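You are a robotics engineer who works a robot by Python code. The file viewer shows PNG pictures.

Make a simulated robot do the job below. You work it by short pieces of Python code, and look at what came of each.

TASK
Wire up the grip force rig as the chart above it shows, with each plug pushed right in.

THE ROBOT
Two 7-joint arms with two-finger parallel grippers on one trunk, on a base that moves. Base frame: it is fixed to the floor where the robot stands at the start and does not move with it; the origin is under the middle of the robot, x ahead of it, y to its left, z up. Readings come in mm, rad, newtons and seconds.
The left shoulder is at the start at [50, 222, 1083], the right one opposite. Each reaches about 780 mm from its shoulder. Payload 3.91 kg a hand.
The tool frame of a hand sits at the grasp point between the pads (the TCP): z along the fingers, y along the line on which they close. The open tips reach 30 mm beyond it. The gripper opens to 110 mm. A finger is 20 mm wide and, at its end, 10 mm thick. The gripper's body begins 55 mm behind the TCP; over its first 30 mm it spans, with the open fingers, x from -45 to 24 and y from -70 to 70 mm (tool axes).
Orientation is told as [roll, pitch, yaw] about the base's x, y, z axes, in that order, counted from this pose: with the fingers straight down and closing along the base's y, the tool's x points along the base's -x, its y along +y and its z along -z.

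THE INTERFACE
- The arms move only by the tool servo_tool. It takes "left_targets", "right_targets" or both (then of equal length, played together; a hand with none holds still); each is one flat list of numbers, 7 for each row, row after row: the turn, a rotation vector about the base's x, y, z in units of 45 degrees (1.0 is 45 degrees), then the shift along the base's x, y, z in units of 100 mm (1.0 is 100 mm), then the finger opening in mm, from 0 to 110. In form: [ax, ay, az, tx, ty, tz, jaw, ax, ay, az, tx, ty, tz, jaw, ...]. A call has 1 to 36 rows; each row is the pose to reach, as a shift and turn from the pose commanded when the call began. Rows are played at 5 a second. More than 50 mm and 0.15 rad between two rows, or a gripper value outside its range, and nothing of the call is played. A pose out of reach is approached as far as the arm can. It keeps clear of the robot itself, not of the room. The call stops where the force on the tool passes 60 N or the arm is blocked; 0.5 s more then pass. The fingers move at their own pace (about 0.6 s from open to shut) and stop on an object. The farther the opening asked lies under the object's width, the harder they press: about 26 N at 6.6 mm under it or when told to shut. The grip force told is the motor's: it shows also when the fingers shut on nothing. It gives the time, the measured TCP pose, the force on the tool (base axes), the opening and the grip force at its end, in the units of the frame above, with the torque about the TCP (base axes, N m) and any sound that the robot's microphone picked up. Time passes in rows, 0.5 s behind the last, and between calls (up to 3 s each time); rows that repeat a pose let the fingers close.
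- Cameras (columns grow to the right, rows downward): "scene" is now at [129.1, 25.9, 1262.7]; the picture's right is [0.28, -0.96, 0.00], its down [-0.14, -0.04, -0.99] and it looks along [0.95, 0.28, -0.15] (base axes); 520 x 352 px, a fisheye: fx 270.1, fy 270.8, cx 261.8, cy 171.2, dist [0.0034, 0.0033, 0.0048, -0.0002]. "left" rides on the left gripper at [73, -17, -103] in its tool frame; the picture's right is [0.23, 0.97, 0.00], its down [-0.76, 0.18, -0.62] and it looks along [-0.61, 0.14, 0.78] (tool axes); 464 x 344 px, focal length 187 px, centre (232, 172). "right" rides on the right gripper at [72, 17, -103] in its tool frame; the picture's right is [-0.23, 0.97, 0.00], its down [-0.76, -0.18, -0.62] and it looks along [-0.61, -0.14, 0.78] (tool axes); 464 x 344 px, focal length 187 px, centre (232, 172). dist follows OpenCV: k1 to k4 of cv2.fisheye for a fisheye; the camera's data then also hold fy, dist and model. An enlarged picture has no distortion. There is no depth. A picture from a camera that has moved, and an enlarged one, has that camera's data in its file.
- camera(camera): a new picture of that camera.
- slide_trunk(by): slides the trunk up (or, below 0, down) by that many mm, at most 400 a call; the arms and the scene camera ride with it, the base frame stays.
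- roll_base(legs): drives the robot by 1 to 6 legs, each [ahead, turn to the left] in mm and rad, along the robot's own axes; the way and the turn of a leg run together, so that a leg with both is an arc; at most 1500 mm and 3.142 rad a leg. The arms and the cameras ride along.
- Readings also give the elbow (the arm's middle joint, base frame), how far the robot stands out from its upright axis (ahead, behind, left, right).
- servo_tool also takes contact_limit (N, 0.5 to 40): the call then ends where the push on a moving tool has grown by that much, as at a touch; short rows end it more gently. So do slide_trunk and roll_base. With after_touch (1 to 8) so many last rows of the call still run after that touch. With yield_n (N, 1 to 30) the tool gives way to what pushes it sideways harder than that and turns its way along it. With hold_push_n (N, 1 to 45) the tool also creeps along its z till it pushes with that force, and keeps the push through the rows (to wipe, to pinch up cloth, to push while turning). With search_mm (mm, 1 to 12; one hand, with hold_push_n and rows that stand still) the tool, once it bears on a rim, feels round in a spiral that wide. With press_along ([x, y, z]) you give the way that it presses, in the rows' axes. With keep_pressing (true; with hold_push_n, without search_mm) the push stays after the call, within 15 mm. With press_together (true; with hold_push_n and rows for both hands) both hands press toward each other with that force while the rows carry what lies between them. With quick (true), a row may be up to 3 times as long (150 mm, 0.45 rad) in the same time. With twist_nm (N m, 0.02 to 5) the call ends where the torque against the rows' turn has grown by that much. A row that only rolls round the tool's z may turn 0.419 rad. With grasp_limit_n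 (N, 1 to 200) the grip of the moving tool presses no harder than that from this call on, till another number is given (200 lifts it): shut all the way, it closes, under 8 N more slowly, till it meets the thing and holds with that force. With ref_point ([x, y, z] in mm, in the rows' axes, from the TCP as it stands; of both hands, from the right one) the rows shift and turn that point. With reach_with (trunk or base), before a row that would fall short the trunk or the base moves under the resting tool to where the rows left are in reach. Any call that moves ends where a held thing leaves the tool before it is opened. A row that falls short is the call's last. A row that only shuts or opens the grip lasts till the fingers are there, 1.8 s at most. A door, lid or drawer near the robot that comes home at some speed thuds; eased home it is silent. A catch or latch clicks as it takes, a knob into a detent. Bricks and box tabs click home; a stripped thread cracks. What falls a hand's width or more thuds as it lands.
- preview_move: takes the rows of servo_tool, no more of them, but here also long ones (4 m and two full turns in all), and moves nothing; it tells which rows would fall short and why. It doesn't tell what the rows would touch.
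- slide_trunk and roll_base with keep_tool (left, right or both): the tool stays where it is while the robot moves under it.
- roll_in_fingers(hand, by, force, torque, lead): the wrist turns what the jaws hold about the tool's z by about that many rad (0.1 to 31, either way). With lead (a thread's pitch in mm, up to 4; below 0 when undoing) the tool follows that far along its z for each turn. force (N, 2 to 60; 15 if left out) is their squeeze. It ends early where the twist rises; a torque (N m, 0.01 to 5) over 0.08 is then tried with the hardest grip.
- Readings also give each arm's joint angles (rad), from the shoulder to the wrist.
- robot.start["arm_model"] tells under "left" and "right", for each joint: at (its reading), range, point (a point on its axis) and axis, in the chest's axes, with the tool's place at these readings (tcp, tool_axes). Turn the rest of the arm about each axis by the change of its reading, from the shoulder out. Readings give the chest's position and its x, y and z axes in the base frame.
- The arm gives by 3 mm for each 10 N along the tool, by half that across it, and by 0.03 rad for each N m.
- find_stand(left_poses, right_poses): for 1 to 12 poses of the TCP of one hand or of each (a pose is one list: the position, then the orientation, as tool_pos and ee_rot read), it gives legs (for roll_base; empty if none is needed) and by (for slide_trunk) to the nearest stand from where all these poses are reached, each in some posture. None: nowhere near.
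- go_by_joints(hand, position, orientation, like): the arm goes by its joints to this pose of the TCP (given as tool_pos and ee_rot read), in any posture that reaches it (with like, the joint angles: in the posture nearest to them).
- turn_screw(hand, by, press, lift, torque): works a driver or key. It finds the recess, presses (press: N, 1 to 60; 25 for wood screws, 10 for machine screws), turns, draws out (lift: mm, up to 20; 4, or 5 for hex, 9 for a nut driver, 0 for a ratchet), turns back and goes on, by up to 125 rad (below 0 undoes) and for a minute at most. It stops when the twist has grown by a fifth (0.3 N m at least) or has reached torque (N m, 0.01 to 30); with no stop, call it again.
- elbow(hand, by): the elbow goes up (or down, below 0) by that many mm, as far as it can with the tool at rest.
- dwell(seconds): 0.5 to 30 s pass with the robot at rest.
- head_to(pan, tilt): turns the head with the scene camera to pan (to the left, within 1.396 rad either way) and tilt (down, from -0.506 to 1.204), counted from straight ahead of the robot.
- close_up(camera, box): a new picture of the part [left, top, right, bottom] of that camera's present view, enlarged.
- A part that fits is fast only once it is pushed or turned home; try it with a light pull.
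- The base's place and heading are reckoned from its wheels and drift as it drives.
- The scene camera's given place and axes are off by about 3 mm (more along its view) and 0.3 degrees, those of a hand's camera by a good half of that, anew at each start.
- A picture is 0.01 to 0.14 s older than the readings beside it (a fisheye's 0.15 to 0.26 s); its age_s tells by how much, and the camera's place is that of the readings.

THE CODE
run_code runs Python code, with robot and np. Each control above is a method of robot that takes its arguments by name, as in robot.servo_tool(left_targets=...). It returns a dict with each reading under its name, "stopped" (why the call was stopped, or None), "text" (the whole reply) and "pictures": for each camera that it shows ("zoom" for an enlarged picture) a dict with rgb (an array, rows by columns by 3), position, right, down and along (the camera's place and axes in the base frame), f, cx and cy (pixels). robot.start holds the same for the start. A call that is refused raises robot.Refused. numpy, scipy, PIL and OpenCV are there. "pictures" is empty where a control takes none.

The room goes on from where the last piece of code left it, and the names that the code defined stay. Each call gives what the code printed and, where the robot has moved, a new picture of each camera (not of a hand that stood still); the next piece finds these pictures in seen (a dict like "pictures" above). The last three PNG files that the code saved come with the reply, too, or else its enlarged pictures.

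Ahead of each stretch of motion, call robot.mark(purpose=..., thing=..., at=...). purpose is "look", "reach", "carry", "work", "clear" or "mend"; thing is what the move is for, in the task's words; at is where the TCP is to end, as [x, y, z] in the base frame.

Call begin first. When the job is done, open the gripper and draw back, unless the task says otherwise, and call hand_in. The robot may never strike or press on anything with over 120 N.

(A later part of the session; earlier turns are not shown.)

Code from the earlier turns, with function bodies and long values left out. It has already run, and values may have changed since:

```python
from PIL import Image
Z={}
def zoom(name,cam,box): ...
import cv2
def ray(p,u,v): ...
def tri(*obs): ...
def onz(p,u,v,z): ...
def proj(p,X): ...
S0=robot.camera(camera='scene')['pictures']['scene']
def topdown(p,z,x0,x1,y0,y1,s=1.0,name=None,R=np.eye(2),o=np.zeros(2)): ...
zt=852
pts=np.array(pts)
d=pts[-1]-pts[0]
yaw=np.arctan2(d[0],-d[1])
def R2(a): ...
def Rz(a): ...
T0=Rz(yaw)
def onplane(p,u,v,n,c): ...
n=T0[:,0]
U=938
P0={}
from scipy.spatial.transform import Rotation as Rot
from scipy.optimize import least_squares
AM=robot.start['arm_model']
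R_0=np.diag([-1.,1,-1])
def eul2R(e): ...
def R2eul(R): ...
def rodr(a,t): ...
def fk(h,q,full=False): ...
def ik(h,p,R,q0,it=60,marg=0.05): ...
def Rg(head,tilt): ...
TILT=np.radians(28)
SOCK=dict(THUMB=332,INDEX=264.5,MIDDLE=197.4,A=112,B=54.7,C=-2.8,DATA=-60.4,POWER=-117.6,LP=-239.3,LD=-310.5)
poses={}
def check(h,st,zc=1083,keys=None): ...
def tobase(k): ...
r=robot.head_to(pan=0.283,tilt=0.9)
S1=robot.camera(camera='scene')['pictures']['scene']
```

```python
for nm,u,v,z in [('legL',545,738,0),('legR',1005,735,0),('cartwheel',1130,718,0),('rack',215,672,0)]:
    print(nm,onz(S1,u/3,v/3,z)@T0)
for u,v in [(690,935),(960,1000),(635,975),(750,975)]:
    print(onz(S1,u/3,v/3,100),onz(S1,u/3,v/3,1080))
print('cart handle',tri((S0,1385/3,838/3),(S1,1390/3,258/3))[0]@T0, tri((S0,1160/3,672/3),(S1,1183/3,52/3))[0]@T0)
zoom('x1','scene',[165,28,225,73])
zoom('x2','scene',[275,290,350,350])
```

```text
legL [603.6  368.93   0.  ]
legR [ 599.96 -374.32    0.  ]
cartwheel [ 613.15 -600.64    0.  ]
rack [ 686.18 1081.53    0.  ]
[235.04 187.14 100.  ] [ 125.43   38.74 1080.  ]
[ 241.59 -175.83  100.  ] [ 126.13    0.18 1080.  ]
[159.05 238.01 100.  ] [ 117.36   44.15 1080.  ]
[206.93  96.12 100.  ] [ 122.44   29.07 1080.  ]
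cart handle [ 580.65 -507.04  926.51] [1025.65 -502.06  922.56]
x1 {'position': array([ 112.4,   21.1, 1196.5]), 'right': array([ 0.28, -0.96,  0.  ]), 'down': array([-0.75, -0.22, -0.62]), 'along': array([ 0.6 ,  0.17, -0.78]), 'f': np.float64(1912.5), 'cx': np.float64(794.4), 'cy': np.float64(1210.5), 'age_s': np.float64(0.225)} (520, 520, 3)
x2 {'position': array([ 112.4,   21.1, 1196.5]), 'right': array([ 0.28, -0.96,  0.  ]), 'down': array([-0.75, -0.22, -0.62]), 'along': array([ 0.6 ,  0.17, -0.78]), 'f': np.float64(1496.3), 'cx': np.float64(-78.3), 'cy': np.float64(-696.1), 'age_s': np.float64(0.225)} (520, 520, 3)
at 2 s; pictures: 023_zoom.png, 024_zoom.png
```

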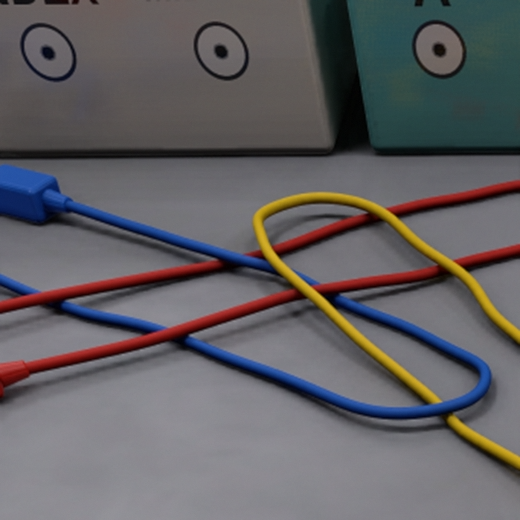

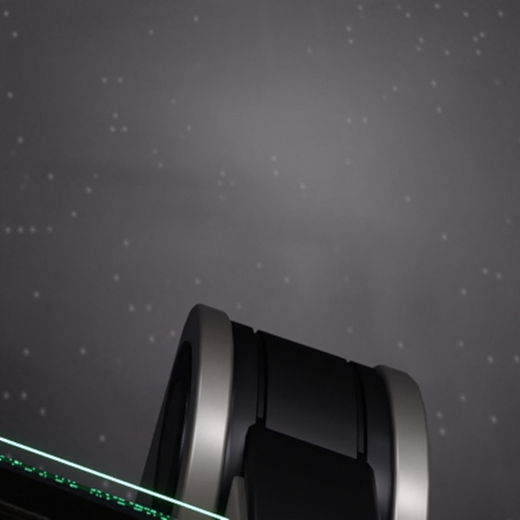

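```python
ST=dict(robot.start)
def cur(h): return np.array(ST[h+'_tool_pos'],float),eul2R(ST[h+'_ee_rot'])
def mkrows(p0,R0,seq):
    out=[]
    for p,R,j in seq:
        out+=list(Rot.from_matrix(R@R0.T).as_rotvec()/(np.pi/4))+list((np.array(p)-p0)/100)+[float(j)]
    return [float(x) for x in out]
def prev(st,keys):
    Tb=Rz(st[2]);p0,R0=cur('left');seq=[]
    for k in keys:
        p,R=poses[k];pc=Tb.T@(p-[st[0],st[1],0]);Rc=Tb.T@R
        seq+=[(pc+[0,0,70],Rc,40),(pc,Rc,40),(pc+[0,0,70],Rc,40)]
    pr,Rr=cur('right')
    r=robot.preview_move(left_targets=mkrows(p0,R0,seq),right_targets=mkrows(pr,Rr,[([300,-400,1150],Rr,110)]*len(seq)))
    return r['text']
for st in [(330,-100,-0.3),(340,-110,-0.45)]:
    print(st)
    for keys in [['or1','LP','or2','POWER'],['blu1','LD','blu2','DATA'],['red1','B','red2','THUMB'],['yel1','C','yel2','INDEX'],['gr1','A','gr2','MIDDLE']]:
        print(keys,prev(st,keys))
```

```text
(330, -100, -0.3)
['or1', 'LP', 'or2', 'POWER'] left hand would fall short: row 2, 4, 5, 6, 7, 8, 9, 10, 11, 12 (row 2: joint 1, 2 at its end (1 is at the shoulder); short by 31.0 mm and 0.0 rad; another posture of the arm reaches the last pose; with reach_with the robot looks for a place from which the rows are in reach)
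right hand would fall short: row 1, 2, 3, 4, 5, 6, 7, 8, 9, 10, 11, 12 (row 1: joint 1, 6 at its end (1 is at the shoulder); short by 40.0 mm and 0.0 rad; another posture of the arm reaches the last pose; with reach_with the robot looks for a place from which the rows are in reach)
['blu1', 'LD', 'blu2', 'DATA'] left hand would fall short: row 4, 5, 6, 7 (row 4: joint 1, 2 at its end (1 is at the shoulder); short by 246.0 mm and 0.454 rad; another posture of the arm reaches the last pose; with reach_with the robot looks for a place from which the rows are in reach)
right hand would fall short: row 1, 2, 3, 4, 5, 6, 7, 8, 9, 10, 11, 12 (row 1: joint 1, 6 at its end (1 is at the shoulder); short by 40.0 mm and 0.0 rad; another posture of the arm reaches the last pose; with reach_with the robot looks for a place from which the rows are in reach)
['red1', 'B', 'red2', 'THUMB'] right hand would fall short: row 1, 2, 3, 4, 5, 6, 7, 8, 9, 10, 11, 12 (row 1: joint 1, 6 at its end (1 is at the shoulder); short by 39.0 mm and 0.0 rad; another posture of the arm reaches the last pose; with reach_with the robot looks for a place from which the rows are in reach)
['yel1', 'C', 'yel2', 'INDEX'] right hand would fall short: row 1, 2, 3, 4, 5, 6, 7, 8, 9, 10, 11, 12 (row 1: joint 1, 6 at its end (1 is at the shoulder); short by 40.0 mm and 0.0 rad; another posture of the arm reaches the last pose; with reach_with the robot looks for a place from which the rows are in reach)
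['gr1', 'A', 'gr2', 'MIDDLE'] left hand would fall short: row 1, 2, 3, 4, 7, 8, 9, 10 (row 1: joint 1, 2 at its end (1 is at the shoulder); short by 97.0 mm and 0.349 rad; another posture of the arm reaches the last pose; with reach_with the robot looks for a place from which the rows are in reach)
right hand would fall short: row 1, 2, 3, 4, 5, 6, 7, 8, 9, 10, 11, 12 (row 1: joint 1, 6 at its end (1 is at the shoulder); short by 40.0 mm and 0.0 rad; another posture of the arm reaches the last pose; with reach_with the robot looks for a place from which the rows are in reach)
(340, -110, -0.45)
['or1', 'LP', 'or2', 'POWER'] left hand would fall short: row 4, 5, 6, 7 (row 4: joint 1, 2 at its end (1 is at the shoulder); short by 114.0 mm and 0.646 rad; another posture of the arm reaches the last pose; with reach_with the robot looks for a place from which the rows are in reach)
right hand would fall short: row 1, 2, 3, 4, 5, 6, 7, 8, 9, 10, 11, 12 (row 1: joint 1, 6 at its end (1 is at the shoulder); short by 39.0 mm and 0.0 rad; another posture of the arm reaches the last pose; with reach_with the robot looks for a place from which the rows are in reach)
['blu1', 'LD', 'blu2', 'DATA'] right hand would fall short: row 1, 2, 3, 4, 5, 6, 7, 8, 9, 10, 11, 12 (row 1: joint 1, 6 at its end (1 is at the shoulder); short by 40.0 mm and 0.0 rad; another posture of the arm reaches the last pose; with reach_with the robot looks for a place from which the rows are in reach)
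['red1', 'B', 'red2', 'THUMB'] right hand would fall short: row 1, 2, 3, 4, 5, 6, 7, 8, 9, 10, 11, 12 (row 1: joint 1, 6 at its end (1 is at the shoulder); short by 39.0 mm and 0.0 rad; another posture of the arm reaches the last pose; with reach_with the robot looks for a place from which the rows are in reach)
['yel1', 'C', 'yel2', 'INDEX'] right hand would fall short: row 1, 2, 3, 4, 5, 6, 7, 8, 9, 10, 11, 12 (row 1: joint 1, 6 at its end (1 is at the shoulder); short by 39.0 mm and 0.0 rad; another posture of the arm reaches the last pose; with reach_with the robot looks for a place from which the rows are in reach)
['gr1', 'A', 'gr2', 'MIDDLE'] left hand would fall short: row 1, 2, 3, 7, 8, 9 (row 1: joint 1, 2 at its end (1 is at the shoulder); short by 19.0 mm and 0.07 rad; another posture of the arm reaches the last pose; with reach_with the robot looks for a place from which the rows are in reach)
right hand would fall short: row 1, 2, 3, 4, 5, 6, 7, 8, 9, 10, 11, 12 (row 1: joint 1, 6 at its end (1 is at the shoulder); short by 40.0 mm and 0.0 rad; another posture of the arm reaches the last pose; with reach_with the robot looks for a place from which the rows are in reach)
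at 2 s; pictures: scene
```

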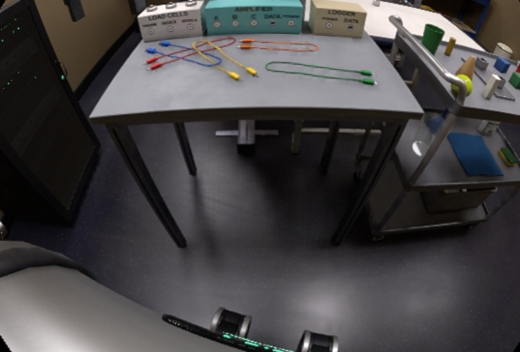

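```python
def check2(st,zc=1083):
    Tb=Rz(st[2]);out={}
    for k in poses:
        p,R=poses[k];pc=Tb.T@(p-[st[0],st[1],zc]);Rc=Tb.T@R
        hd=R2eul(Rc)[2]
        r=ik('left',pc,Rc,[1.2,0.6,-1.1,1.5,0.9,-1.5,0.8+0.8*hd],50)
        pts=fk('left',r[0],True)[2]
        print(' ',k,r[0],round(r[1],1),round(r[2],3),round(r[3],2),'elbow',pts[3].round())
check2((315,-125,-0.45))
pr,Rr=cur('right')
for tgt in ([400,-350,1130],[420,-380,1150],[350,-400,1120]):
    print(tgt,robot.preview_move(right_targets=mkrows(pr,Rr,[(tgt,Rr,110)]))['text'])
print(T0@[315,-125,0])
```

```text
THUMB [ 0.96  1.86 -1.16  1.48  1.7  -0.92  0.11] 0.0 0.0 0.7 elbow [ -1. 512.  46.]
  INDEX [ 0.89  1.84 -1.06  1.67  1.54 -0.95  0.39] 0.0 0.0 0.73 elbow [  8. 514.  46.]
  MIDDLE [ 0.88  1.75 -0.97  1.81  1.38 -1.05  0.63] 0.0 0.0 0.7 elbow [ 29. 518.  32.]
  A [ 0.98  1.54 -0.96  1.91  1.19 -1.27  0.87] 0.0 0.0 0.6 elbow [ 78. 519.  -5.]
  B [ 1.1   1.38 -1.04  1.93  1.11 -1.4   1.  ] 0.0 0.0 0.58 elbow [121. 511. -25.]
  C [ 1.24  1.21 -1.17  1.92  1.05 -1.48  1.12] 0.0 0.0 0.53 elbow [168. 494. -32.]
  DATA [ 1.36  1.04 -1.29  1.86  1.03 -1.53  1.23] 0.0 0.0 0.48 elbow [214. 469. -30.]
  POWER [ 1.44  0.87 -1.39  1.76  1.03 -1.55  1.32] 0.0 0.0 0.46 elbow [256. 436. -24.]
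  LP [ 1.51  0.47 -1.46  1.43  1.02 -1.55  1.39] 0.0 0.0 0.45 elbow [323. 340. -16.]
  LD [ 1.5   0.22 -1.43  1.13  0.98 -1.54  1.34] 0.0 0.0 0.47 elbow [344. 267. -18.]
  red1 [ 0.53  1.81 -0.81  1.91  1.5  -1.7   2.77] 0.0 0.0 0.23 elbow [ 34. 515.  55.]
  red2 [ 0.68  1.67 -0.87  1.67  1.41 -1.82  2.67] 0.0 0.0 0.19 elbow [ 51. 520.  19.]
  blu1 [ 0.79  1.81 -1.06  1.8   1.17 -1.33  1.72] 0.0 0.0 0.68 elbow [ 19. 516.  44.]
  blu2 [ 0.93  1.58 -1.05  1.66  1.08 -1.52  1.72] 0.0 0.0 0.49 elbow [ 67. 520.  -0.]
  yel1 [ 0.7   1.75 -0.91  2.22  2.06 -1.3  -1.58] 0.0 0.0 0.29 elbow [ 36. 518.  36.]
  yel2 [ 0.77  1.49 -0.86  2.14  1.96 -1.46 -1.46] 0.0 0.0 0.37 elbow [ 85. 518. -18.]
  or1 [ 1.68  0.97 -1.83  1.79  1.43 -1.86  2.79] 0.0 0.0 0.15 elbow [234. 456.  15.]
  or2 [ 1.64  0.91 -1.78  1.6   1.37 -1.84  2.62] 0.0 0.0 0.17 elbow [248. 445.  10.]
  gr1 [ 1.16  0.6  -1.24  2.07  1.28 -1.32  0.06] 0.0 0.0 0.44 elbow [288. 375. -97.]
  gr2 [ 1.17  0.59 -1.21  1.92  1.33 -1.31 -0.07] 0.0 0.0 0.59 elbow [289. 373. -95.]
[400, -350, 1130] every row is in reach
[420, -380, 1150] every row is in reach
[350, -400, 1120] every row is in reach
[337.82 -27.01   0.  ]
at 2 s; pictures: scene
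```

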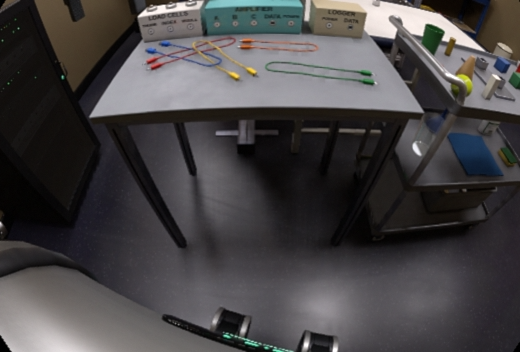

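```python
from scipy.spatial.transform import Slerp
CMD={}
def upd(r):
    for k,v in r.items():
        if k not in('pictures','text'): ST[k]=v
    return r
def brief(r,h='left'):
    print('stopped:',r['stopped'],'| t',r.get('clock'),'pos',r.get(h+'_tool_pos'),'rot',r.get(h+'_ee_rot'),'F',r.get(h+'_contact_force'),'T',r.get(h+'_ft_torque'),'w',r.get(h+'_gripper_width'),'g',r.get(h+'_grip_force'),'q',r.get(h+'_joint angles'))
def line(p0,R0,j0,p1,R1,j1,dmax=40,amax=0.12,nmin=1,ease=True):
    p0=np.array(p0,float);p1=np.array(p1,float)
    rv=Rot.from_matrix(R1@R0.T).as_rotvec()
    k=1.5 if ease else 1
    n=max(nmin,int(np.ceil(k*np.linalg.norm(p1-p0)/dmax)),int(np.ceil(k*np.linalg.norm(rv)/amax)))
    out=[]
    for i in range(1,n+1):
        s=i/n
        if ease: s=s*s*(3-2*s)
        out.append((p0+(p1-p0)*s,Rot.from_rotvec(rv*s).as_matrix()@R0,j0+(j1-j0)*s))
    return out
pr,Rr=cur('right')
robot.mark(purpose='clear',thing='idle right hand, out of the way of the leads',at=[350,-400,1125])
r=upd(robot.servo_tool(right_targets=mkrows(pr,Rr,line(pr,Rr,110,[350,-400,1125],Rr,110,dmax=48))));brief(r,'right')
robot.mark(purpose='reach',thing='leads of the grip force rig',at=[759,227,1138])
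r=upd(robot.roll_base(legs=[[340,-0.158]]));print(r['text'])
r=upd(robot.head_to(pan=0.6,tilt=0.72));print(r['head pan, tilt'])
```

```text
stopped: None | t 4.5 pos [350.9, -401.2, 1124.4] rot [0.004, 0.0, -0.001] F [0.2, -0.8, -0.6] T [-0.01, 0.0, 0.03] w 109.9 g 0.1 q [2.686, 1.225, -2.147, 1.689, 1.977, -2.014, 0.45]
clock: 7.0
left_tool_pos: [754.8, 225.9, 1138.2]
left_ee_rot: [0.0, 0.0, -0.155]
left_contact_force: [-0.6, 0.1, -0.7]
left_ft_torque: [-0.01, 0.02, 0.03]
left_gripper_width: 110.2
left_grip_force: 0.1
left_joint angles: [-0.281, 2.283, 0.649, 1.695, 2.286, -1.71, 0.513]
left_elbow: [523.3, 388.2, 1276.9]
right_tool_pos: [616.5, -477.3, 1124.7]
right_ee_rot: [-0.001, 0.0, -0.158]
right_contact_force: [0.6, 0.8, -0.3]
right_ft_torque: [0.01, -0.03, -0.02]
right_gripper_width: 109.9
right_grip_force: 0.0
right_joint angles: [2.686, 1.227, -2.145, 1.691, 1.977, -2.014, 0.452]
right_elbow: [367.5, -535.0, 1182.0]
trunk travel left (down, up): [-326.0, 157.0]
robot x, y, heading: [331.6, -25.7, -0.152]
stands out: [423.0, 293.0, 514.0, 562.0]
chest position: [334.3, -26.7, 1083.0]
chest axes: [[0.9878, -0.1559, -0.0002], [0.1559, 0.9878, 0.0001], [0.0002, -0.0001, 1.0]]
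head pan, tilt: [0.283, 0.902]
[0.602, 0.723]
at 8 s; pictures: scene, right, left
```

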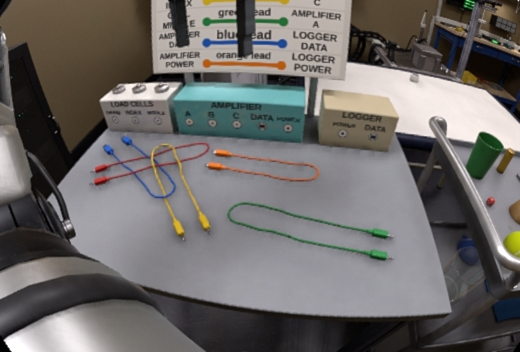

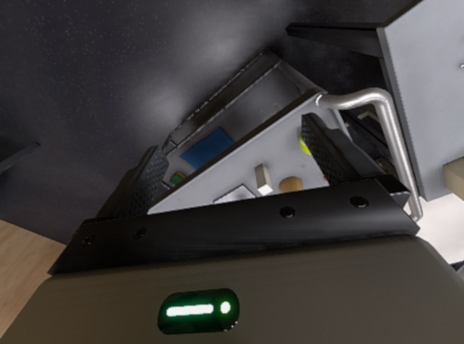

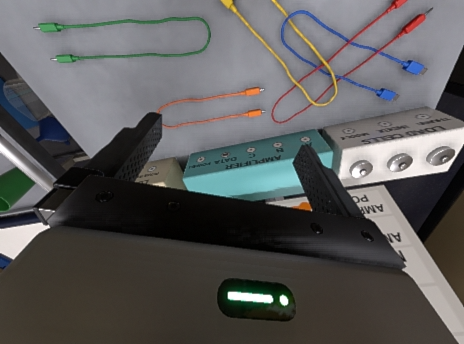

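```python
S2=robot.camera(camera='scene')['pictures']['scene'];L2=robot.camera(camera='left')['pictures']['left']
def zoom(name,cam,box):
    r=robot.close_up(camera=cam,box=[float(b) for b in box])
    Z[name]=r['pictures']['zoom'];return Z[name]
print(S2['position'],L2['position'])
zoom('c2a','scene',[100,95,190,145])
zoom('c2b','scene',[190,100,300,150])
zoom('c2c','scene',[310,100,400,160])
```

```text
[ 449.9    3.4 1211.3] [ 681.6  220.5 1240.9]
at 8 s; pictures: 046_zoom.png, 047_zoom.png, 048_zoom.png
```

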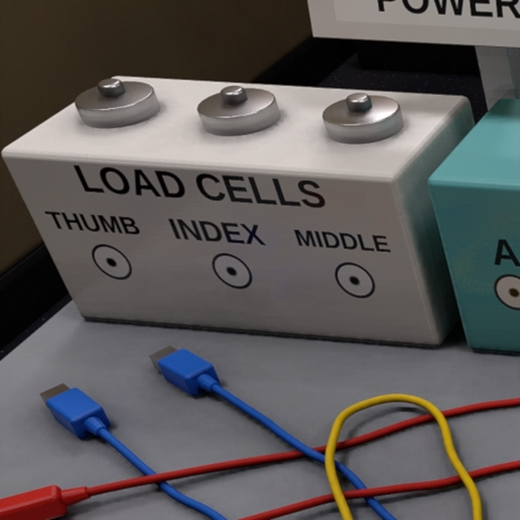

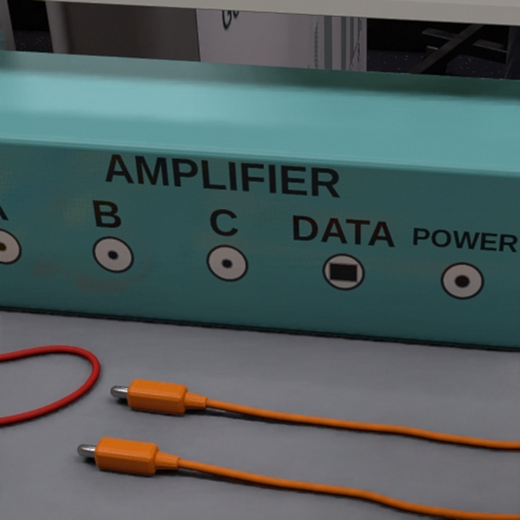

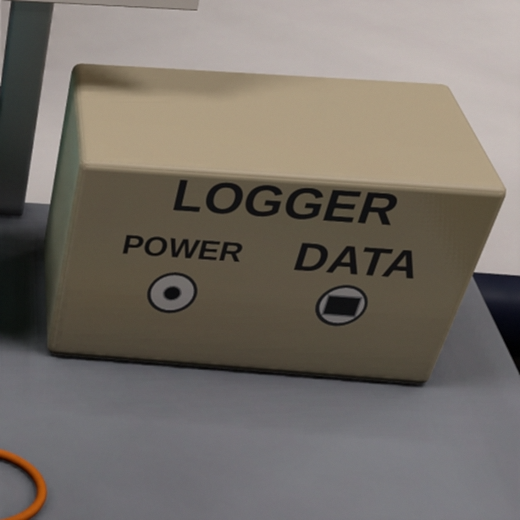

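```python
zoom('l2a','left',[335,80,445,160])
zoom('l2b','left',[190,100,315,180])
zoom('l2c','left',[270,0,440,125])
```

```text
at 8 s; pictures: 049_zoom.png, 050_zoom.png, 051_zoom.png
```

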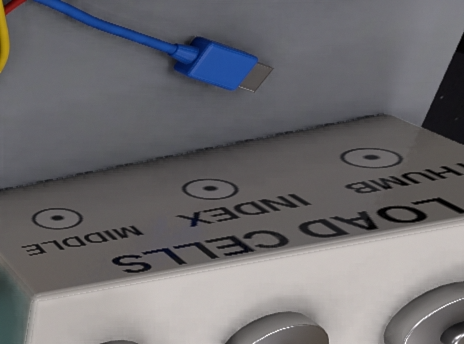

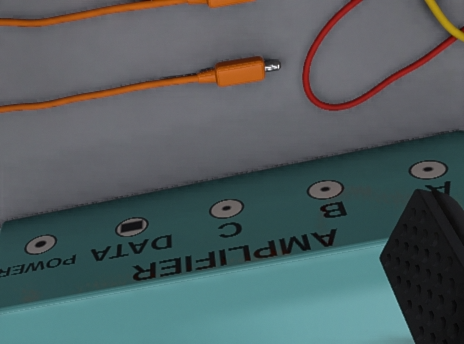

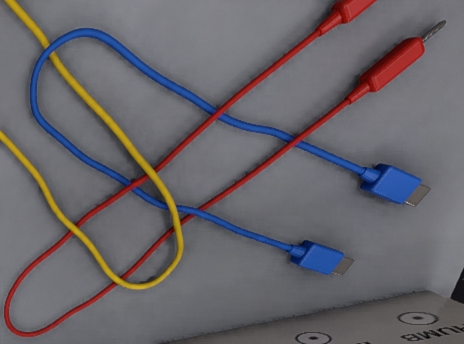

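```python
obs=dict(THUMB=[('c2a',111.5,262),('l2a',372,157.5)],INDEX=[('c2a',232,271),('l2a',210.5,189)],MIDDLE=[('c2a',355,280),('l2a',57,218.5)],
 A=[('c2a',514,291.5),('l2b',428.5,169.5)],B=[('c2b',113,255),('l2b',325,189.5)],C=[('c2b',227.5,263.5),('l2b',226.5,208.5)],DATA=[('c2b',343.5,272),('l2b',132,226.5)],POWER=[('c2b',462,281),('l2b',40,244.5)])
SK={}
for k,o in obs.items():
    X,e=tri(*o);SK[k]=X;print(k,X,X@T0,e)
print('or2 tip',[a@T0 if i==0 else a for i,a in enumerate(tri(('c2b',111,392),('l2b',281,64.5)))])
print('lc corner bottom',[a@T0 if i==0 else a for i,a in enumerate(tri(('c2a',84,320),('l2a',386,113)))])
print('lc corner top',[a@T0 if i==0 else a for i,a in enumerate(tri(('c2a',393,178),('l2a',34,296)))])
print('blue tip corner',[a@T0 if i==0 else a for i,a in enumerate(tri(('c2a',170,346),('l2a',254,92)))])
zoom('l2o','left',[225,77,285,127])
zoom('c2o','scene',[195,138,245,180])
zoom('c2u','scene',[358,120,390,152])
```

```text
THUMB [795.87 601.38 890.87] [937.35 341.23 890.87] [0.58 0.58]
INDEX [815.97 535.97 891.14] [937.37 272.8  891.14] [0.51 0.51]
MIDDLE [835.58 470.21 891.9 ] [936.81 204.18 891.9 ] [0.42 0.42]
A [860.2  388.17 892.8 ] [936.25 118.53 892.8 ] [0.57 0.57]
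B [877.45 333.1  892.27] [936.57  60.82 892.27] [0.48 0.48]
C [894.47 278.04 892.34] [936.68   3.19 892.34] [0.76 0.76]
DATA [911.05 223.18 892.7 ] [936.43 -54.12 892.7 ] [0.97 0.97]
POWER [927.79 168.09 893.07] [ 936.25 -111.69  893.07] [0.79 0.79]
or2 tip [array([872.06,  47.51, 857.36]), array([0.71, 0.71])]
lc corner bottom [array([938.43, 375.98, 851.4 ]), array([0.77, 0.77])]
lc corner top [array([935.72, 167.41, 951.06]), array([0.38, 0.38])]
blue tip corner [array([907.76, 301.82, 861.24]), array([0.6, 0.6])]
at 8 s; pictures: 052_zoom.png, 053_zoom.png, 054_zoom.png
```

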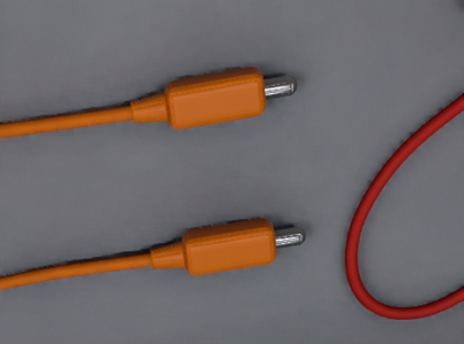

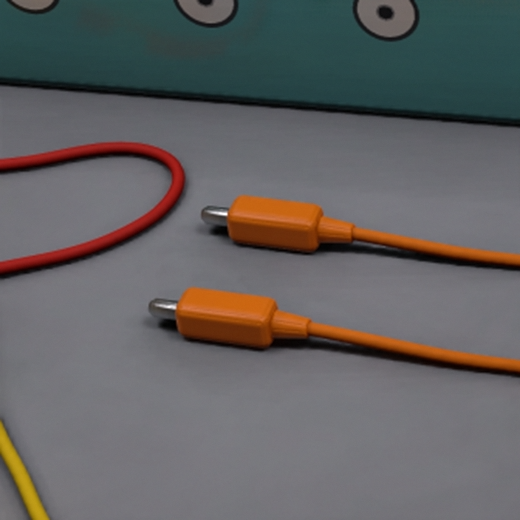

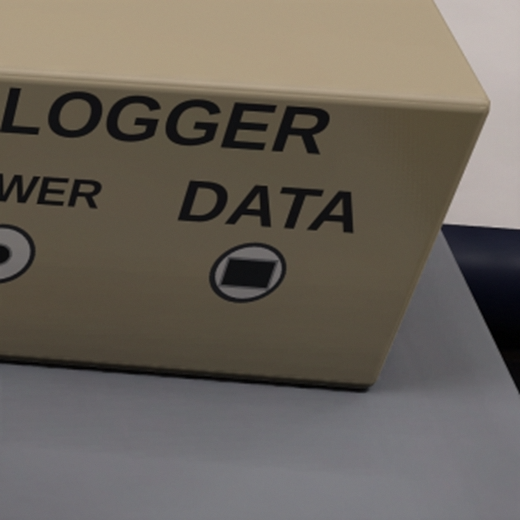

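```python
ex=np.array([1.,0,0])
for u,v in [(972,300),(1310,310),(972,385),(1310,395),(972,425),(1310,440),(930,440),(1340,460),(935,660),(965,660),(1258,680),(1300,680)]:
    print(u,v,onplane(S0,u/3,v/3,ex,403.3-(24 if v<430 else 10))-[403.3,-16.2,1193.4])
print('orange')
for nm,a,b in [('o1 tip',('l2o',297,85),('c2o',149,307)),('o1 boot',('l2o',132,112),('c2o',308,328)),('o2 tip',('l2o',305,235),('c2o',202,214)),('o2 boot',('l2o',151,260),('c2o',353,233))]:
    X,e=tri(a,b);print(nm,X@T0,e)
im=topdown(Z['l2o'],858,815,890,-20,60,10,R=R2(yaw));Image.fromarray(im).save('a.png')
print(robot.camera(camera='left')['text'])
zoom('l2r','left',[380,-5+5,440,50]);zoom('l2u','left',[365,50,435,110])
```

```text
972 300 [-24.    55.72  97.86]
1310 310 [-24.   -51.75  99.42]
972 385 [-24.    55.65  71.77]
1310 395 [-24.   -52.01  73.32]
972 425 [-24.    55.48  59.54]
1310 440 [-10.   -57.93  59.01]
930 440 [-10.    69.91  53.75]
1340 460 [-10.   -69.55  53.11]
935 660 [-10.    65.78 -20.78]
965 660 [-10.    55.47 -20.05]
1258 680 [-10.   -48.   -22.43]
1300 680 [-10.   -64.   -22.11]
orange
o1 tip [828.73  50.01 857.39] [0.61 0.61]
o1 boot [825.36   3.07 858.24] [0.77 0.77]
o2 tip [872.    47.27 857.98] [0.66 0.66]
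o2 boot [869.18   0.37 858.25] [0.69 0.69]
taken
at 8 s; pictures: a.png
```

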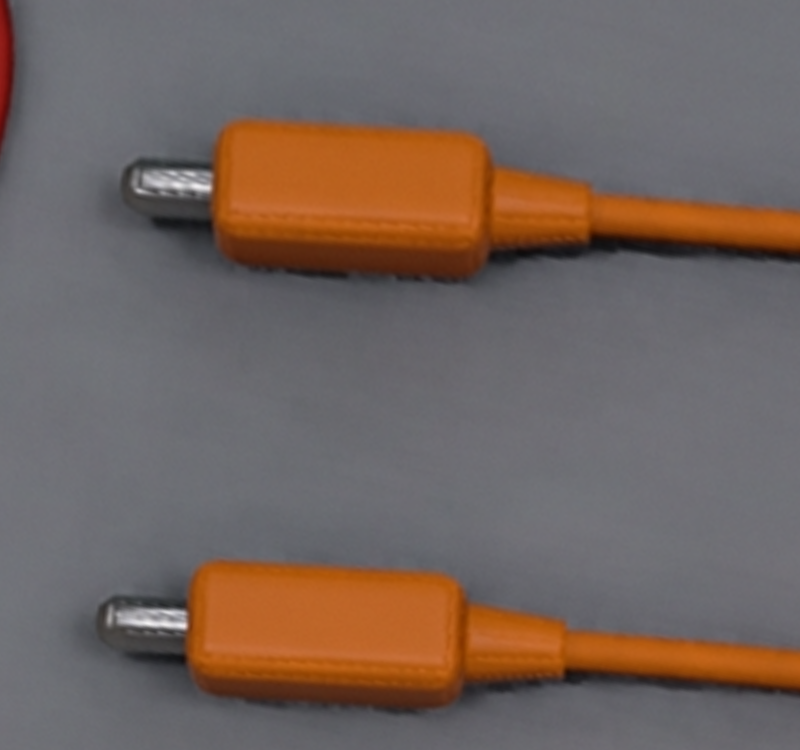

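```python
YAW=0.297;T=Rz(YAW)
def W(p): return T@np.array(p,float)       # table frame -> base
def Tf(p): return np.array(p,float)@T
ZT=851.0;TH=np.radians(25)
def grasp_pose(F,head,back=13.0,gap=1.5,th=TH):
    # F: plug front-face centre (base), head: heading in base frame
    R=Rg(head,th);d=np.array([np.cos(head),np.sin(head),0])
    tip=np.array(F,float)-back*d;tip[2]=ZT+gap+10*np.sin(th)
    return tip-30*R[:,2],R
def chest():
    return np.array(ST['chest position']),np.array(ST['chest axes']).T
def ikw(p,R,q0):
    c,C=chest();return ik('left',C.T@(p-c),C.T@R,q0)
def fkw(q):
    c,C=chest();p,R,pts,_=fk('left',q,True);return C@p+c,C@R,pts@C.T+c
q=np.array(ST['left_joint angles']);print(fkw(q)[0],ST['left_tool_pos'])
tip=T0@[828.73,50.01,857.4];boot=T0@[825.36,3.07,858.2]
d=(tip-boot);d[2]=0;d/=np.linalg.norm(d);hd=np.arctan2(d[1],d[0])
pg,Rgr=grasp_pose(tip-9.5*d,hd);pre=pg+[0,0,70]
qs=ikw(pre,Rgr,[1.68,0.97,-1.83,1.79,1.43,-1.86,2.79]);print(qs,pg,pre,R2eul(Rgr))
for s in np.linspace(0,1,11):
    p,R,pts=fkw(q+(qs[0]-q)*s);print(round(s,1),Tf(p),R2eul(R),'wrist',Tf(pts[5]),'elbow',Tf(pts[3]))
```

```text
[ 755.37  224.9  1137.2 ] [755.2, 225.9, 1138.3]
(array([ 2.01,  1.  , -1.99,  1.84,  1.61, -1.87,  2.71]), np.float64(2.5579538487363607e-13), np.float64(4.988497849381247e-16), np.float64(0.13468691963177215)) [785.42 256.82 883.92] [785.42 256.82 953.92] [ 0.   -0.44  1.8 ]
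0.0 [ 788.12   -6.01 1137.2 ] [-0.   -0.   -0.16] wrist [ 788.11   -5.65 1327.2 ] elbow [ 614.42  218.77 1273.79]
0.1 [ 798.58   68.59 1127.42] [-0.03 -0.01  0.24] wrist [ 796.18   75.03 1317.29] elbow [ 586.25  262.15 1251.72]
0.2 [ 798.74  124.24 1098.81] [-0.08  0.04  0.58] wrist [ 801.03  140.71 1288.08] elbow [ 567.81  295.52 1217.18]
0.3 [ 795.8   153.77 1057.23] [-0.09  0.13  0.86] wrist [ 807.7   181.7  1244.78] elbow [ 561.88  316.7  1175.98]
0.4 [ 794.09  156.22 1012.12] [-0.05  0.23  1.08] wrist [ 818.49  193.   1196.92] elbow [ 569.18  324.84 1134.86]
0.5 [794.62 136.51 972.45] [0.04 0.28 1.25] wrist [ 831.94  175.35 1154.65] elbow [ 588.24  320.46 1100.45]
0.6 [796.57 103.5  943.86] [0.14 0.27 1.38] wrist [ 843.78  134.75 1125.24] elbow [ 615.62  305.4  1078.26]
0.7 [799.35  67.32 928.13] [0.22 0.17 1.47] wrist [ 849.3    80.65 1110.96] elbow [ 646.49  282.46 1071.95]
0.8 [803.89  36.91 924.64] [0.23 0.01 1.54] wrist [ 845.98   23.56 1109.44] elbow [ 675.33  254.98 1082.84]
0.9 [812.36  18.59 932.82] [ 0.17 -0.21  1.63] wrist [ 834.96  -27.1  1115.86] elbow [ 696.78  226.39 1109.91]
1.0 [826.24  15.73 953.92] [-0.   -0.44  1.8 ] wrist [ 820.68  -64.34 1126.13] elbow [ 706.29  199.73 1150.01]
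at 8 s; pictures: none, as the robot has not moved
```

```python
pre=pg+[0,0,85]
qs=ikw(pre,Rgr,[1.68,0.97,-1.83,1.79,1.43,-1.86,2.79])
robot.mark(purpose='reach',thing='orange lead, first plug',at=[float(x) for x in pg])
r=upd(robot.go_by_joints(hand='left',position=[float(x) for x in pre],orientation=[float(x) for x in R2eul(Rgr)],like=[1.8,0.98,-1.88,1.82,1.5,-1.86,2.76]));print(r['text'])
def zat(name,cam,X,half=30):
    p=robot.camera(camera=cam)['pictures'][cam];u,v=proj(p,X);Hh,Ww=p['rgb'].shape[:2]
    hw=half*(464/344 if cam!='scene' else 1)
    u=min(max(u,hw),Ww-hw);v=min(max(v,half),Hh-half)
    return zoom(name,cam,[u-hw,v-half,u+hw,v+half])
zat('p1','left',(tip+boot)/2,38)
print(proj('p1',tip),proj('p1',boot))
```

```text
clock: 13.1
left_tool_pos: [786.8, 256.8, 969.0]
left_ee_rot: [-0.001, -0.438, 1.802]
left_contact_force: [-0.1, -0.1, 0.3]
left_ft_torque: [0.05, 0.0, -0.02]
left_gripper_width: 110.2
left_grip_force: 0.1
left_joint angles: [1.995, 1.002, -1.916, 1.822, 1.609, -1.934, 2.704]
left_elbow: [617.6, 398.7, 1146.7]
right_tool_pos: [616.7, -477.3, 1124.9]
right_ee_rot: [-0.001, 0.0, -0.158]
right_contact_force: [0.3, 0.6, 0.6]
right_ft_torque: [-0.01, 0.0, 0.02]
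right_gripper_width: 109.9
right_grip_force: 0.1
right_joint angles: [2.69, 1.222, -2.147, 1.684, 1.981, -2.018, 0.45]
right_elbow: [367.7, -534.0, 1181.7]
trunk travel left (down, up): [-326.0, 157.0]
robot x, y, heading: [332.1, -25.8, -0.152]
stands out: [486.0, 293.0, 532.0, 561.0]
chest position: [334.6, -26.5, 1081.4]
chest axes: [[0.9878, -0.156, 0.0], [0.156, 0.9878, -0.0001], [0.0, 0.0001, 1.0]]
head pan, tilt: [0.602, 0.723]
[207.77 256.14] [262.03  67.32]
at 13 s; pictures: scene, left, 060_zoom.png
```

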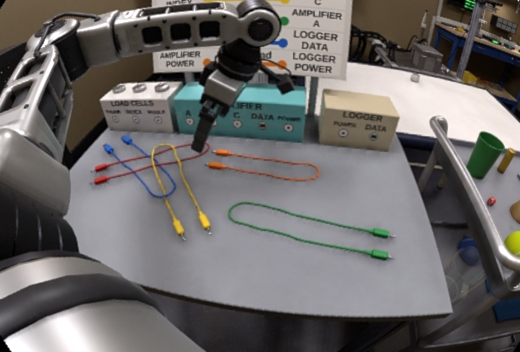

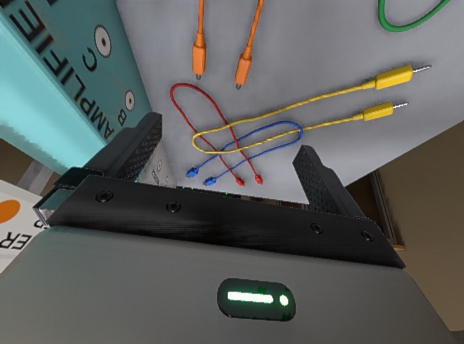

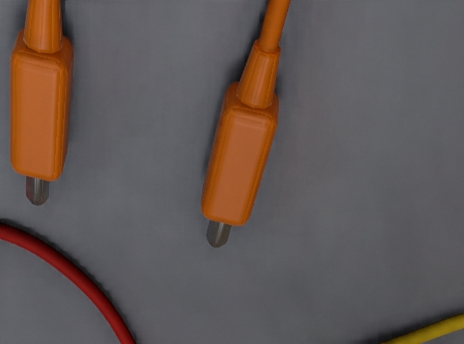

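```python
zoom('p1s','left',[60,20,175,115]);zoom('p1y','left',[350,50,450,125]);zoom('c2y','scene',[168,205,218,250])
```

```text
at 13 s; pictures: 062_zoom.png, 063_zoom.png, 064_zoom.png
```

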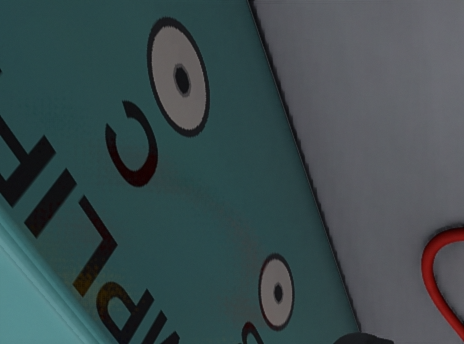

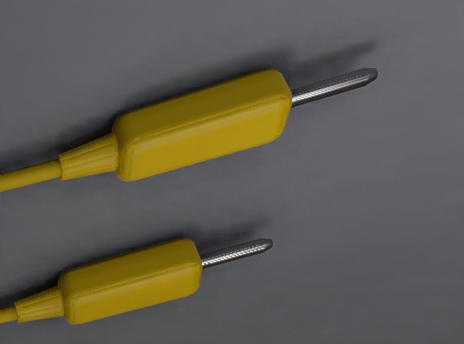

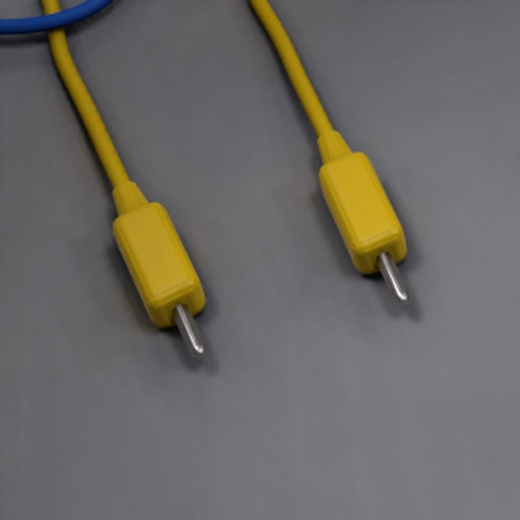

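```python
OBS=[]  # (point, pic, u, v)
for k,o in obs.items():
    for a in o: OBS.append((k,)+a)
OBS+=[('C','p1s',182,80),('B','p1s',278,293),
 ('o1t','l2o',297,85),('o1t','c2o',149,307),('o1t','p1',217,245),
 ('o1b','l2o',132,112),('o1b','c2o',308,328),('o1b','p1',268,50),
 ('o2t','l2o',305,235),('o2t','c2o',202,214),('o2t','p1',38,203),
 ('y2t','p1y',376,74),('y2t','c2y',405,298),('y1t','p1y',271,244),('y1t','c2y',200,351),
 ('y2b','p1y',60,167),('y2b','c2y',328,136),('y1b','p1y',16,314),('y1b','c2y',124,187),
 ('lcb','c2a',84,320),('lcb','l2a',386,113),('lct','c2a',393,178),('lct','l2a',34,296)]
def camM(p): return np.array([p['right'],p['down'],p['along']],float).T
def isscene(p): return p['rgb'].shape[1]==520
CAL={'hand':np.zeros(6),'scene':np.zeros(6)}
def corr(p,d=None):
    if isinstance(p,str): p=Z[p]
    if d is None: d=CAL['scene' if isscene(p) else 'hand']
    M=camM(p);q=dict(p);q['position']=p['position']+M@d[:3];M2=M@Rot.from_rotvec(d[3:]).as_matrix()
    q['right'],q['down'],q['along']=M2.T;return q
PT={}
def bundle(verbose=True):
    names=sorted({o[0] for o in OBS});grp=sorted({tuple(Z[o[1]]['position']) for o in OBS})
    X0=[]
    for nme in names:
        oo=[o[1:] for o in OBS if o[0]==nme];X0.append(tri(*oo)[0] if len(oo)>1 else PT[nme])
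    x0=np.r_[np.zeros(12+6*len(grp)),np.ravel(X0)]
    def res(x):
        r=list(x[:3]/1.7)+list(x[3:6]/0.003)+list(x[6:9]/3)+list(x[9:12]/0.005)
        G=x[12:12+6*len(grp)].reshape(-1,6);X=x[12+6*len(grp):].reshape(-1,3)
        r+=list((G/np.array([.4,.4,.4,.0012,.0012,.0012])).ravel())
        for nme,pic,u,v in OBS:
            p=Z[pic];d=(x[6:12] if isscene(p) else x[:6])+G[grp.index(tuple(p['position']))]
            r+=list((proj(corr(p,d),X[names.index(nme)])-[u,v])/1.5)
        return np.array(r)
    s=least_squares(res,x0,x_scale='jac');x=s.x
    CAL['hand']=x[:6];CAL['scene']=x[6:12]
    X=x[12+6*len(grp):].reshape(-1,3)
    for nme,Xi in zip(names,X): PT[nme]=Xi
    if verbose:
        print('hand',x[:3],x[3:6]*1000,'scene',x[6:9],x[9:12]*1000,'rms',np.sqrt(np.mean(s.fun[12+6*len(grp):]**2))*1.5)
        for nme in names: print(nme,Tf(PT[nme]))
bundle()
```

```text
hand [-0.94  0.25  0.35] [ 0.09 -1.78 -1.08] scene [ 1.25  1.16 -0.3 ] [-1.51 -0.7   1.52] rms 0.28622886392507396
A [937.09 118.71 890.3 ]
B [937.6   60.77 889.53]
C [937.8    2.8  889.66]
DATA [937.39 -54.79 890.27]
INDEX [937.89 273.51 888.81]
MIDDLE [937.48 204.67 889.5 ]
POWER [ 937.19 -112.57  890.69]
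THUMB [937.7  342.08 888.65]
lcb [938.6  376.85 849.15]
lct [936.68 167.89 948.76]
o1b [825.94   2.69 855.52]
o1t [828.48  49.55 855.56]
o2t [872.28  47.01 855.77]
y1b [683.19  59.86 855.7 ]
y1t [644.19  26.52 855.65]
y2b [704.4   18.5  855.46]
y2t [663.45 -12.28 855.63]
at 13 s; pictures: none, as the robot has not moved
```

```python
ZT=849.2
def tool(): return cur('left')
def draw(name,pts,col=(0,255,255),lines=None,scale=2,im=None):
    p=corr(name)
    if im is None: im=cv2.resize(np.ascontiguousarray(Z[name]['rgb']),None,fx=scale,fy=scale,interpolation=cv2.INTER_CUBIC)
    uv=[tuple(np.round((proj(p,X)+0.5)*scale-0.5).astype(int).tolist()) for X in pts]
    if lines:
        for a,b in lines: cv2.line(im,uv[a],uv[b],col,1,cv2.LINE_AA)
    else:
        for c in uv: cv2.drawMarker(im,c,col,cv2.MARKER_CROSS,12,1)
    return im
BOXL=[(0,1),(1,3),(3,2),(2,0),(4,5),(5,7),(7,6),(6,4),(0,4),(1,5),(2,6),(3,7)]
def boxpts(p,R,lo,hi): return [p+R@np.array([x,y,z]) for x in (lo[0],hi[0]) for y in (lo[1],hi[1]) for z in (lo[2],hi[2])]
p,R=tool()
zat('f1','scene',p+R@[0,-58,10],22)
im=draw('f1',boxpts(p,R,(-10,-65,-10),(10,-55,30)),lines=BOXL)
im=draw('f1',boxpts(p,R,(-10,55,-10),(10,65,30)),lines=BOXL,im=im)
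Image.fromarray(np.clip(im*1.6,0,255).astype(np.uint8)).save('a.png')
zat('f2','left',p+R@[0,55,20],30);zat('f3','left',p+R@[0,-55,20],30)
a=draw('f2',boxpts(p,R,(-10,55,-10),(10,65,30)),lines=BOXL);b=draw('f3',boxpts(p,R,(-10,-65,-10),(10,-55,30)),lines=BOXL)
Image.fromarray(np.clip(np.hstack([b,a])*1.8,0,255).astype(np.uint8)).save('b.png')
```

```text
at 13 s; pictures: a.png, b.png
```

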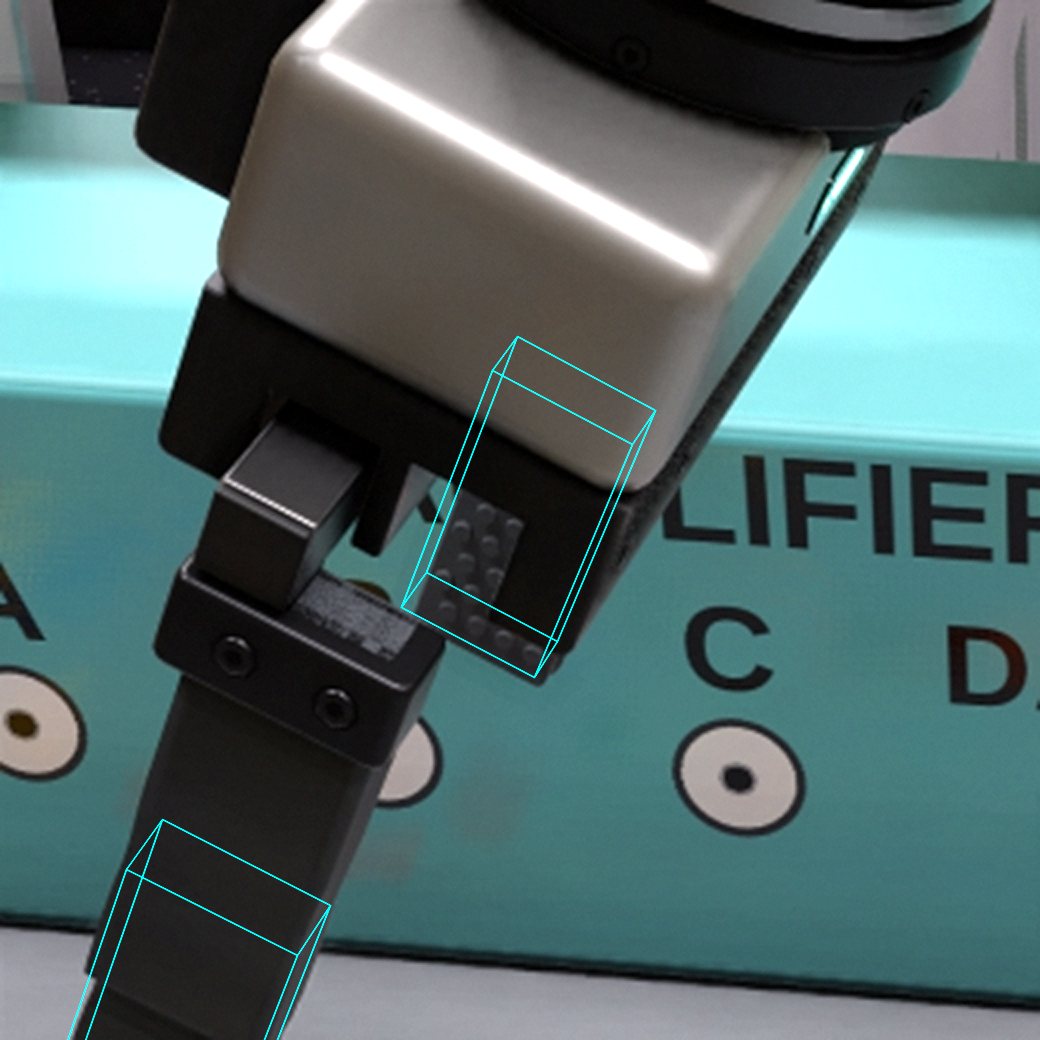

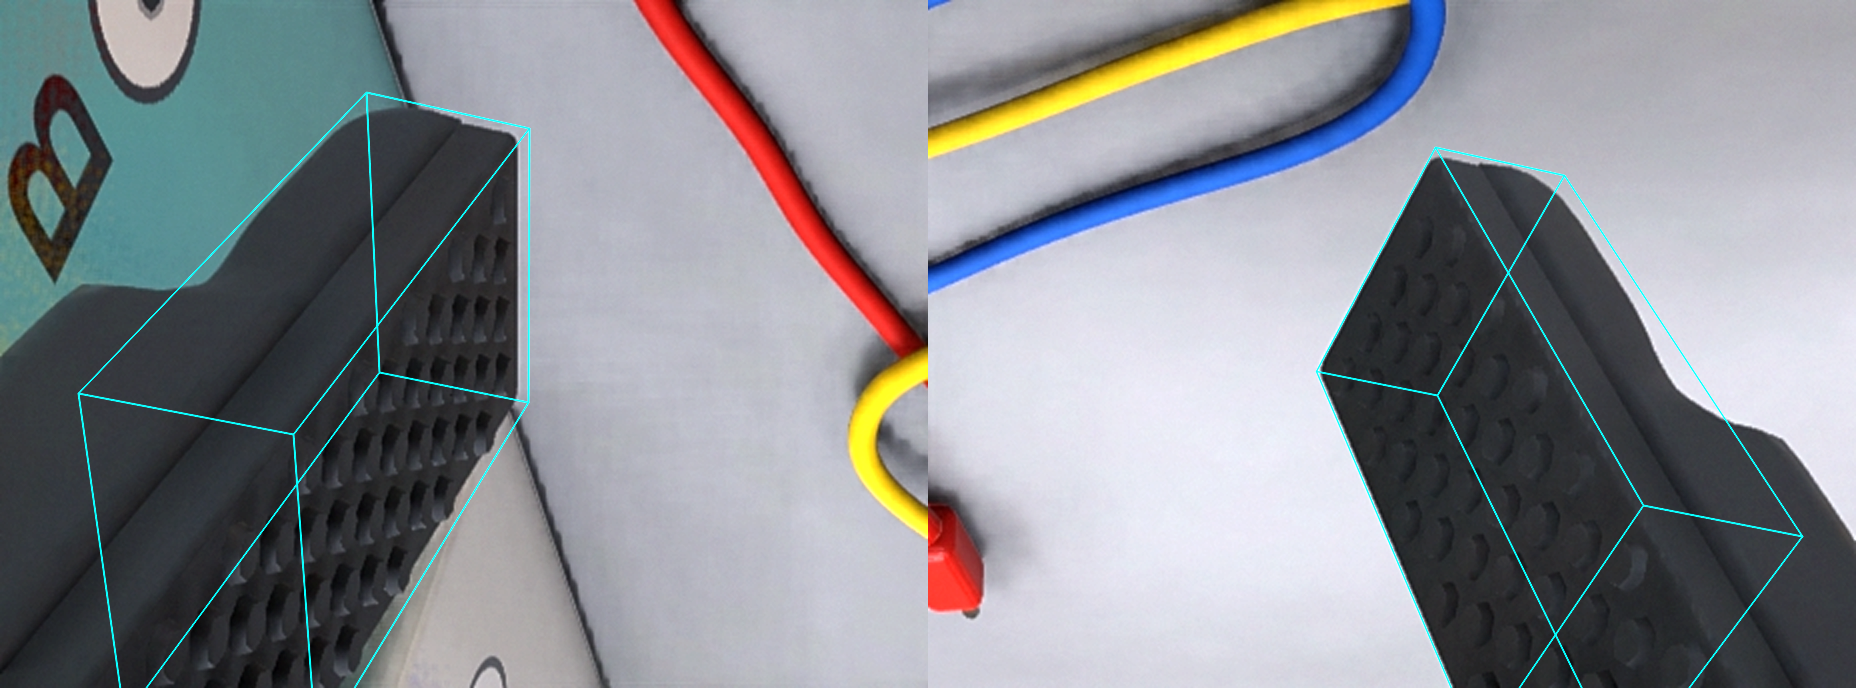

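```python
C={'p':pre.copy(),'R':Rgr.copy(),'j':110.}
def go(seq,**kw):
    r=upd(robot.servo_tool(left_targets=mkrows(C['p'],C['R'],seq),**kw))
    if r['stopped'] is None and not any(k in kw for k in('hold_push_n','yield_n')):
        C['p'],C['R'],C['j']=np.array(seq[-1][0],float),seq[-1][1],seq[-1][2]
    else:
        C['p'],C['R']=cur('left');C['j']=seq[-1][2]
    brief(r);p,R=cur('left');print('  table',Tf(p),'err',Tf(p-seq[-1][0]),'rot err',Tf(Rot.from_matrix(R@seq[-1][1].T).as_rotvec())*1000)
    return r
def to(p,R=None,j=None,**kw):
    return line(C['p'],C['R'],C['j'],p,C['R'] if R is None else R,C['j'] if j is None else j,**kw)
d=PT['o1t']-PT['o1b'];d[2]=0;d/=np.linalg.norm(d);hd=np.arctan2(d[1],d[0])
F=PT['o1t']-9.5*d
pg,Rgr=grasp_pose(F,hd)
seq=to(pg+[0,0,7],Rgr,32,nmin=5);seq=[(a,b,max(32,110-26*(i+1))) for i,(a,b,c) in enumerate(seq)]
r=go(seq)
r=go(to(pg,nmin=2,ease=False),contact_limit=4)
zat('p2','left',F-10*d,45)
```

```text
stopped: None | t 14.4 pos [786.6, 255.6, 888.2] rot [-0.003, -0.437, 1.816] F [-0.4, 0.2, -0.4] T [0.0, -0.02, 0.01] w 32.3 g 0.0 q [1.843, 0.997, -1.995, 1.836, 1.506, -1.754, 2.772]
  table [826.96  14.21 888.2 ] err [ 0.39 -0.21 -0.92] rot err [ 0.52 -2.75  1.01]
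stopped: None | t 15.2 pos [786.7, 256.4, 881.1] rot [-0.001, -0.434, 1.814] F [0.5, -0.6, 0.5] T [0.01, -0.02, 0.02] w 32.3 g 0.0 q [1.831, 0.998, -1.998, 1.836, 1.496, -1.74, 2.773]
  table [827.29  14.94 881.1 ] err [ 0.72  0.52 -1.02] rot err [-2.38 -0.78 -0.15]
at 15 s; pictures: scene, left, 074_zoom.png
```

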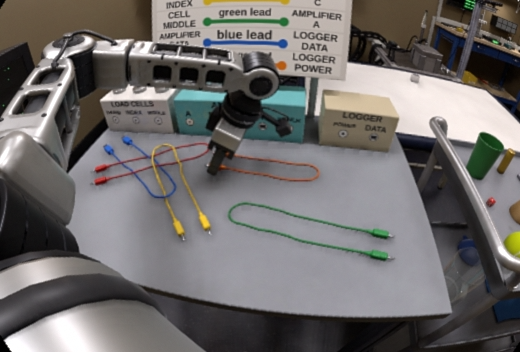

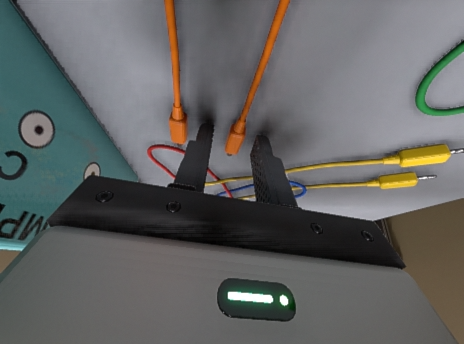

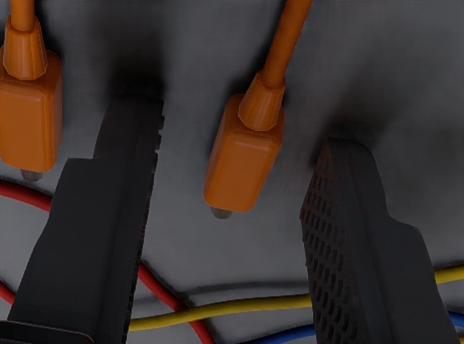

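```python
zoom('p2s','left',[10,100,110,185]);zoom('p2y','left',[374,130,464,200])
robot.mark(purpose='reach',thing='orange lead, first plug',at=[float(x) for x in pg])
r=go([(C['p'],C['R'],0)])
zat('p3','left',F-10*d,30)
```

```text
stopped: None | t 15.8 pos [786.7, 256.4, 881.0] rot [-0.001, -0.434, 1.814] F [0.3, -0.9, -0.2] T [-0.01, 0.02, 0.01] w 11.1 g 25.8 q [1.831, 0.998, -1.998, 1.836, 1.496, -1.74, 2.773]
  table [827.29  14.94 881.  ] err [ 0.72  0.52 -1.12] rot err [-2.38 -0.78 -0.15]
at 16 s; pictures: scene, left, 076_zoom.png, 077_zoom.png, 080_zoom.png
```

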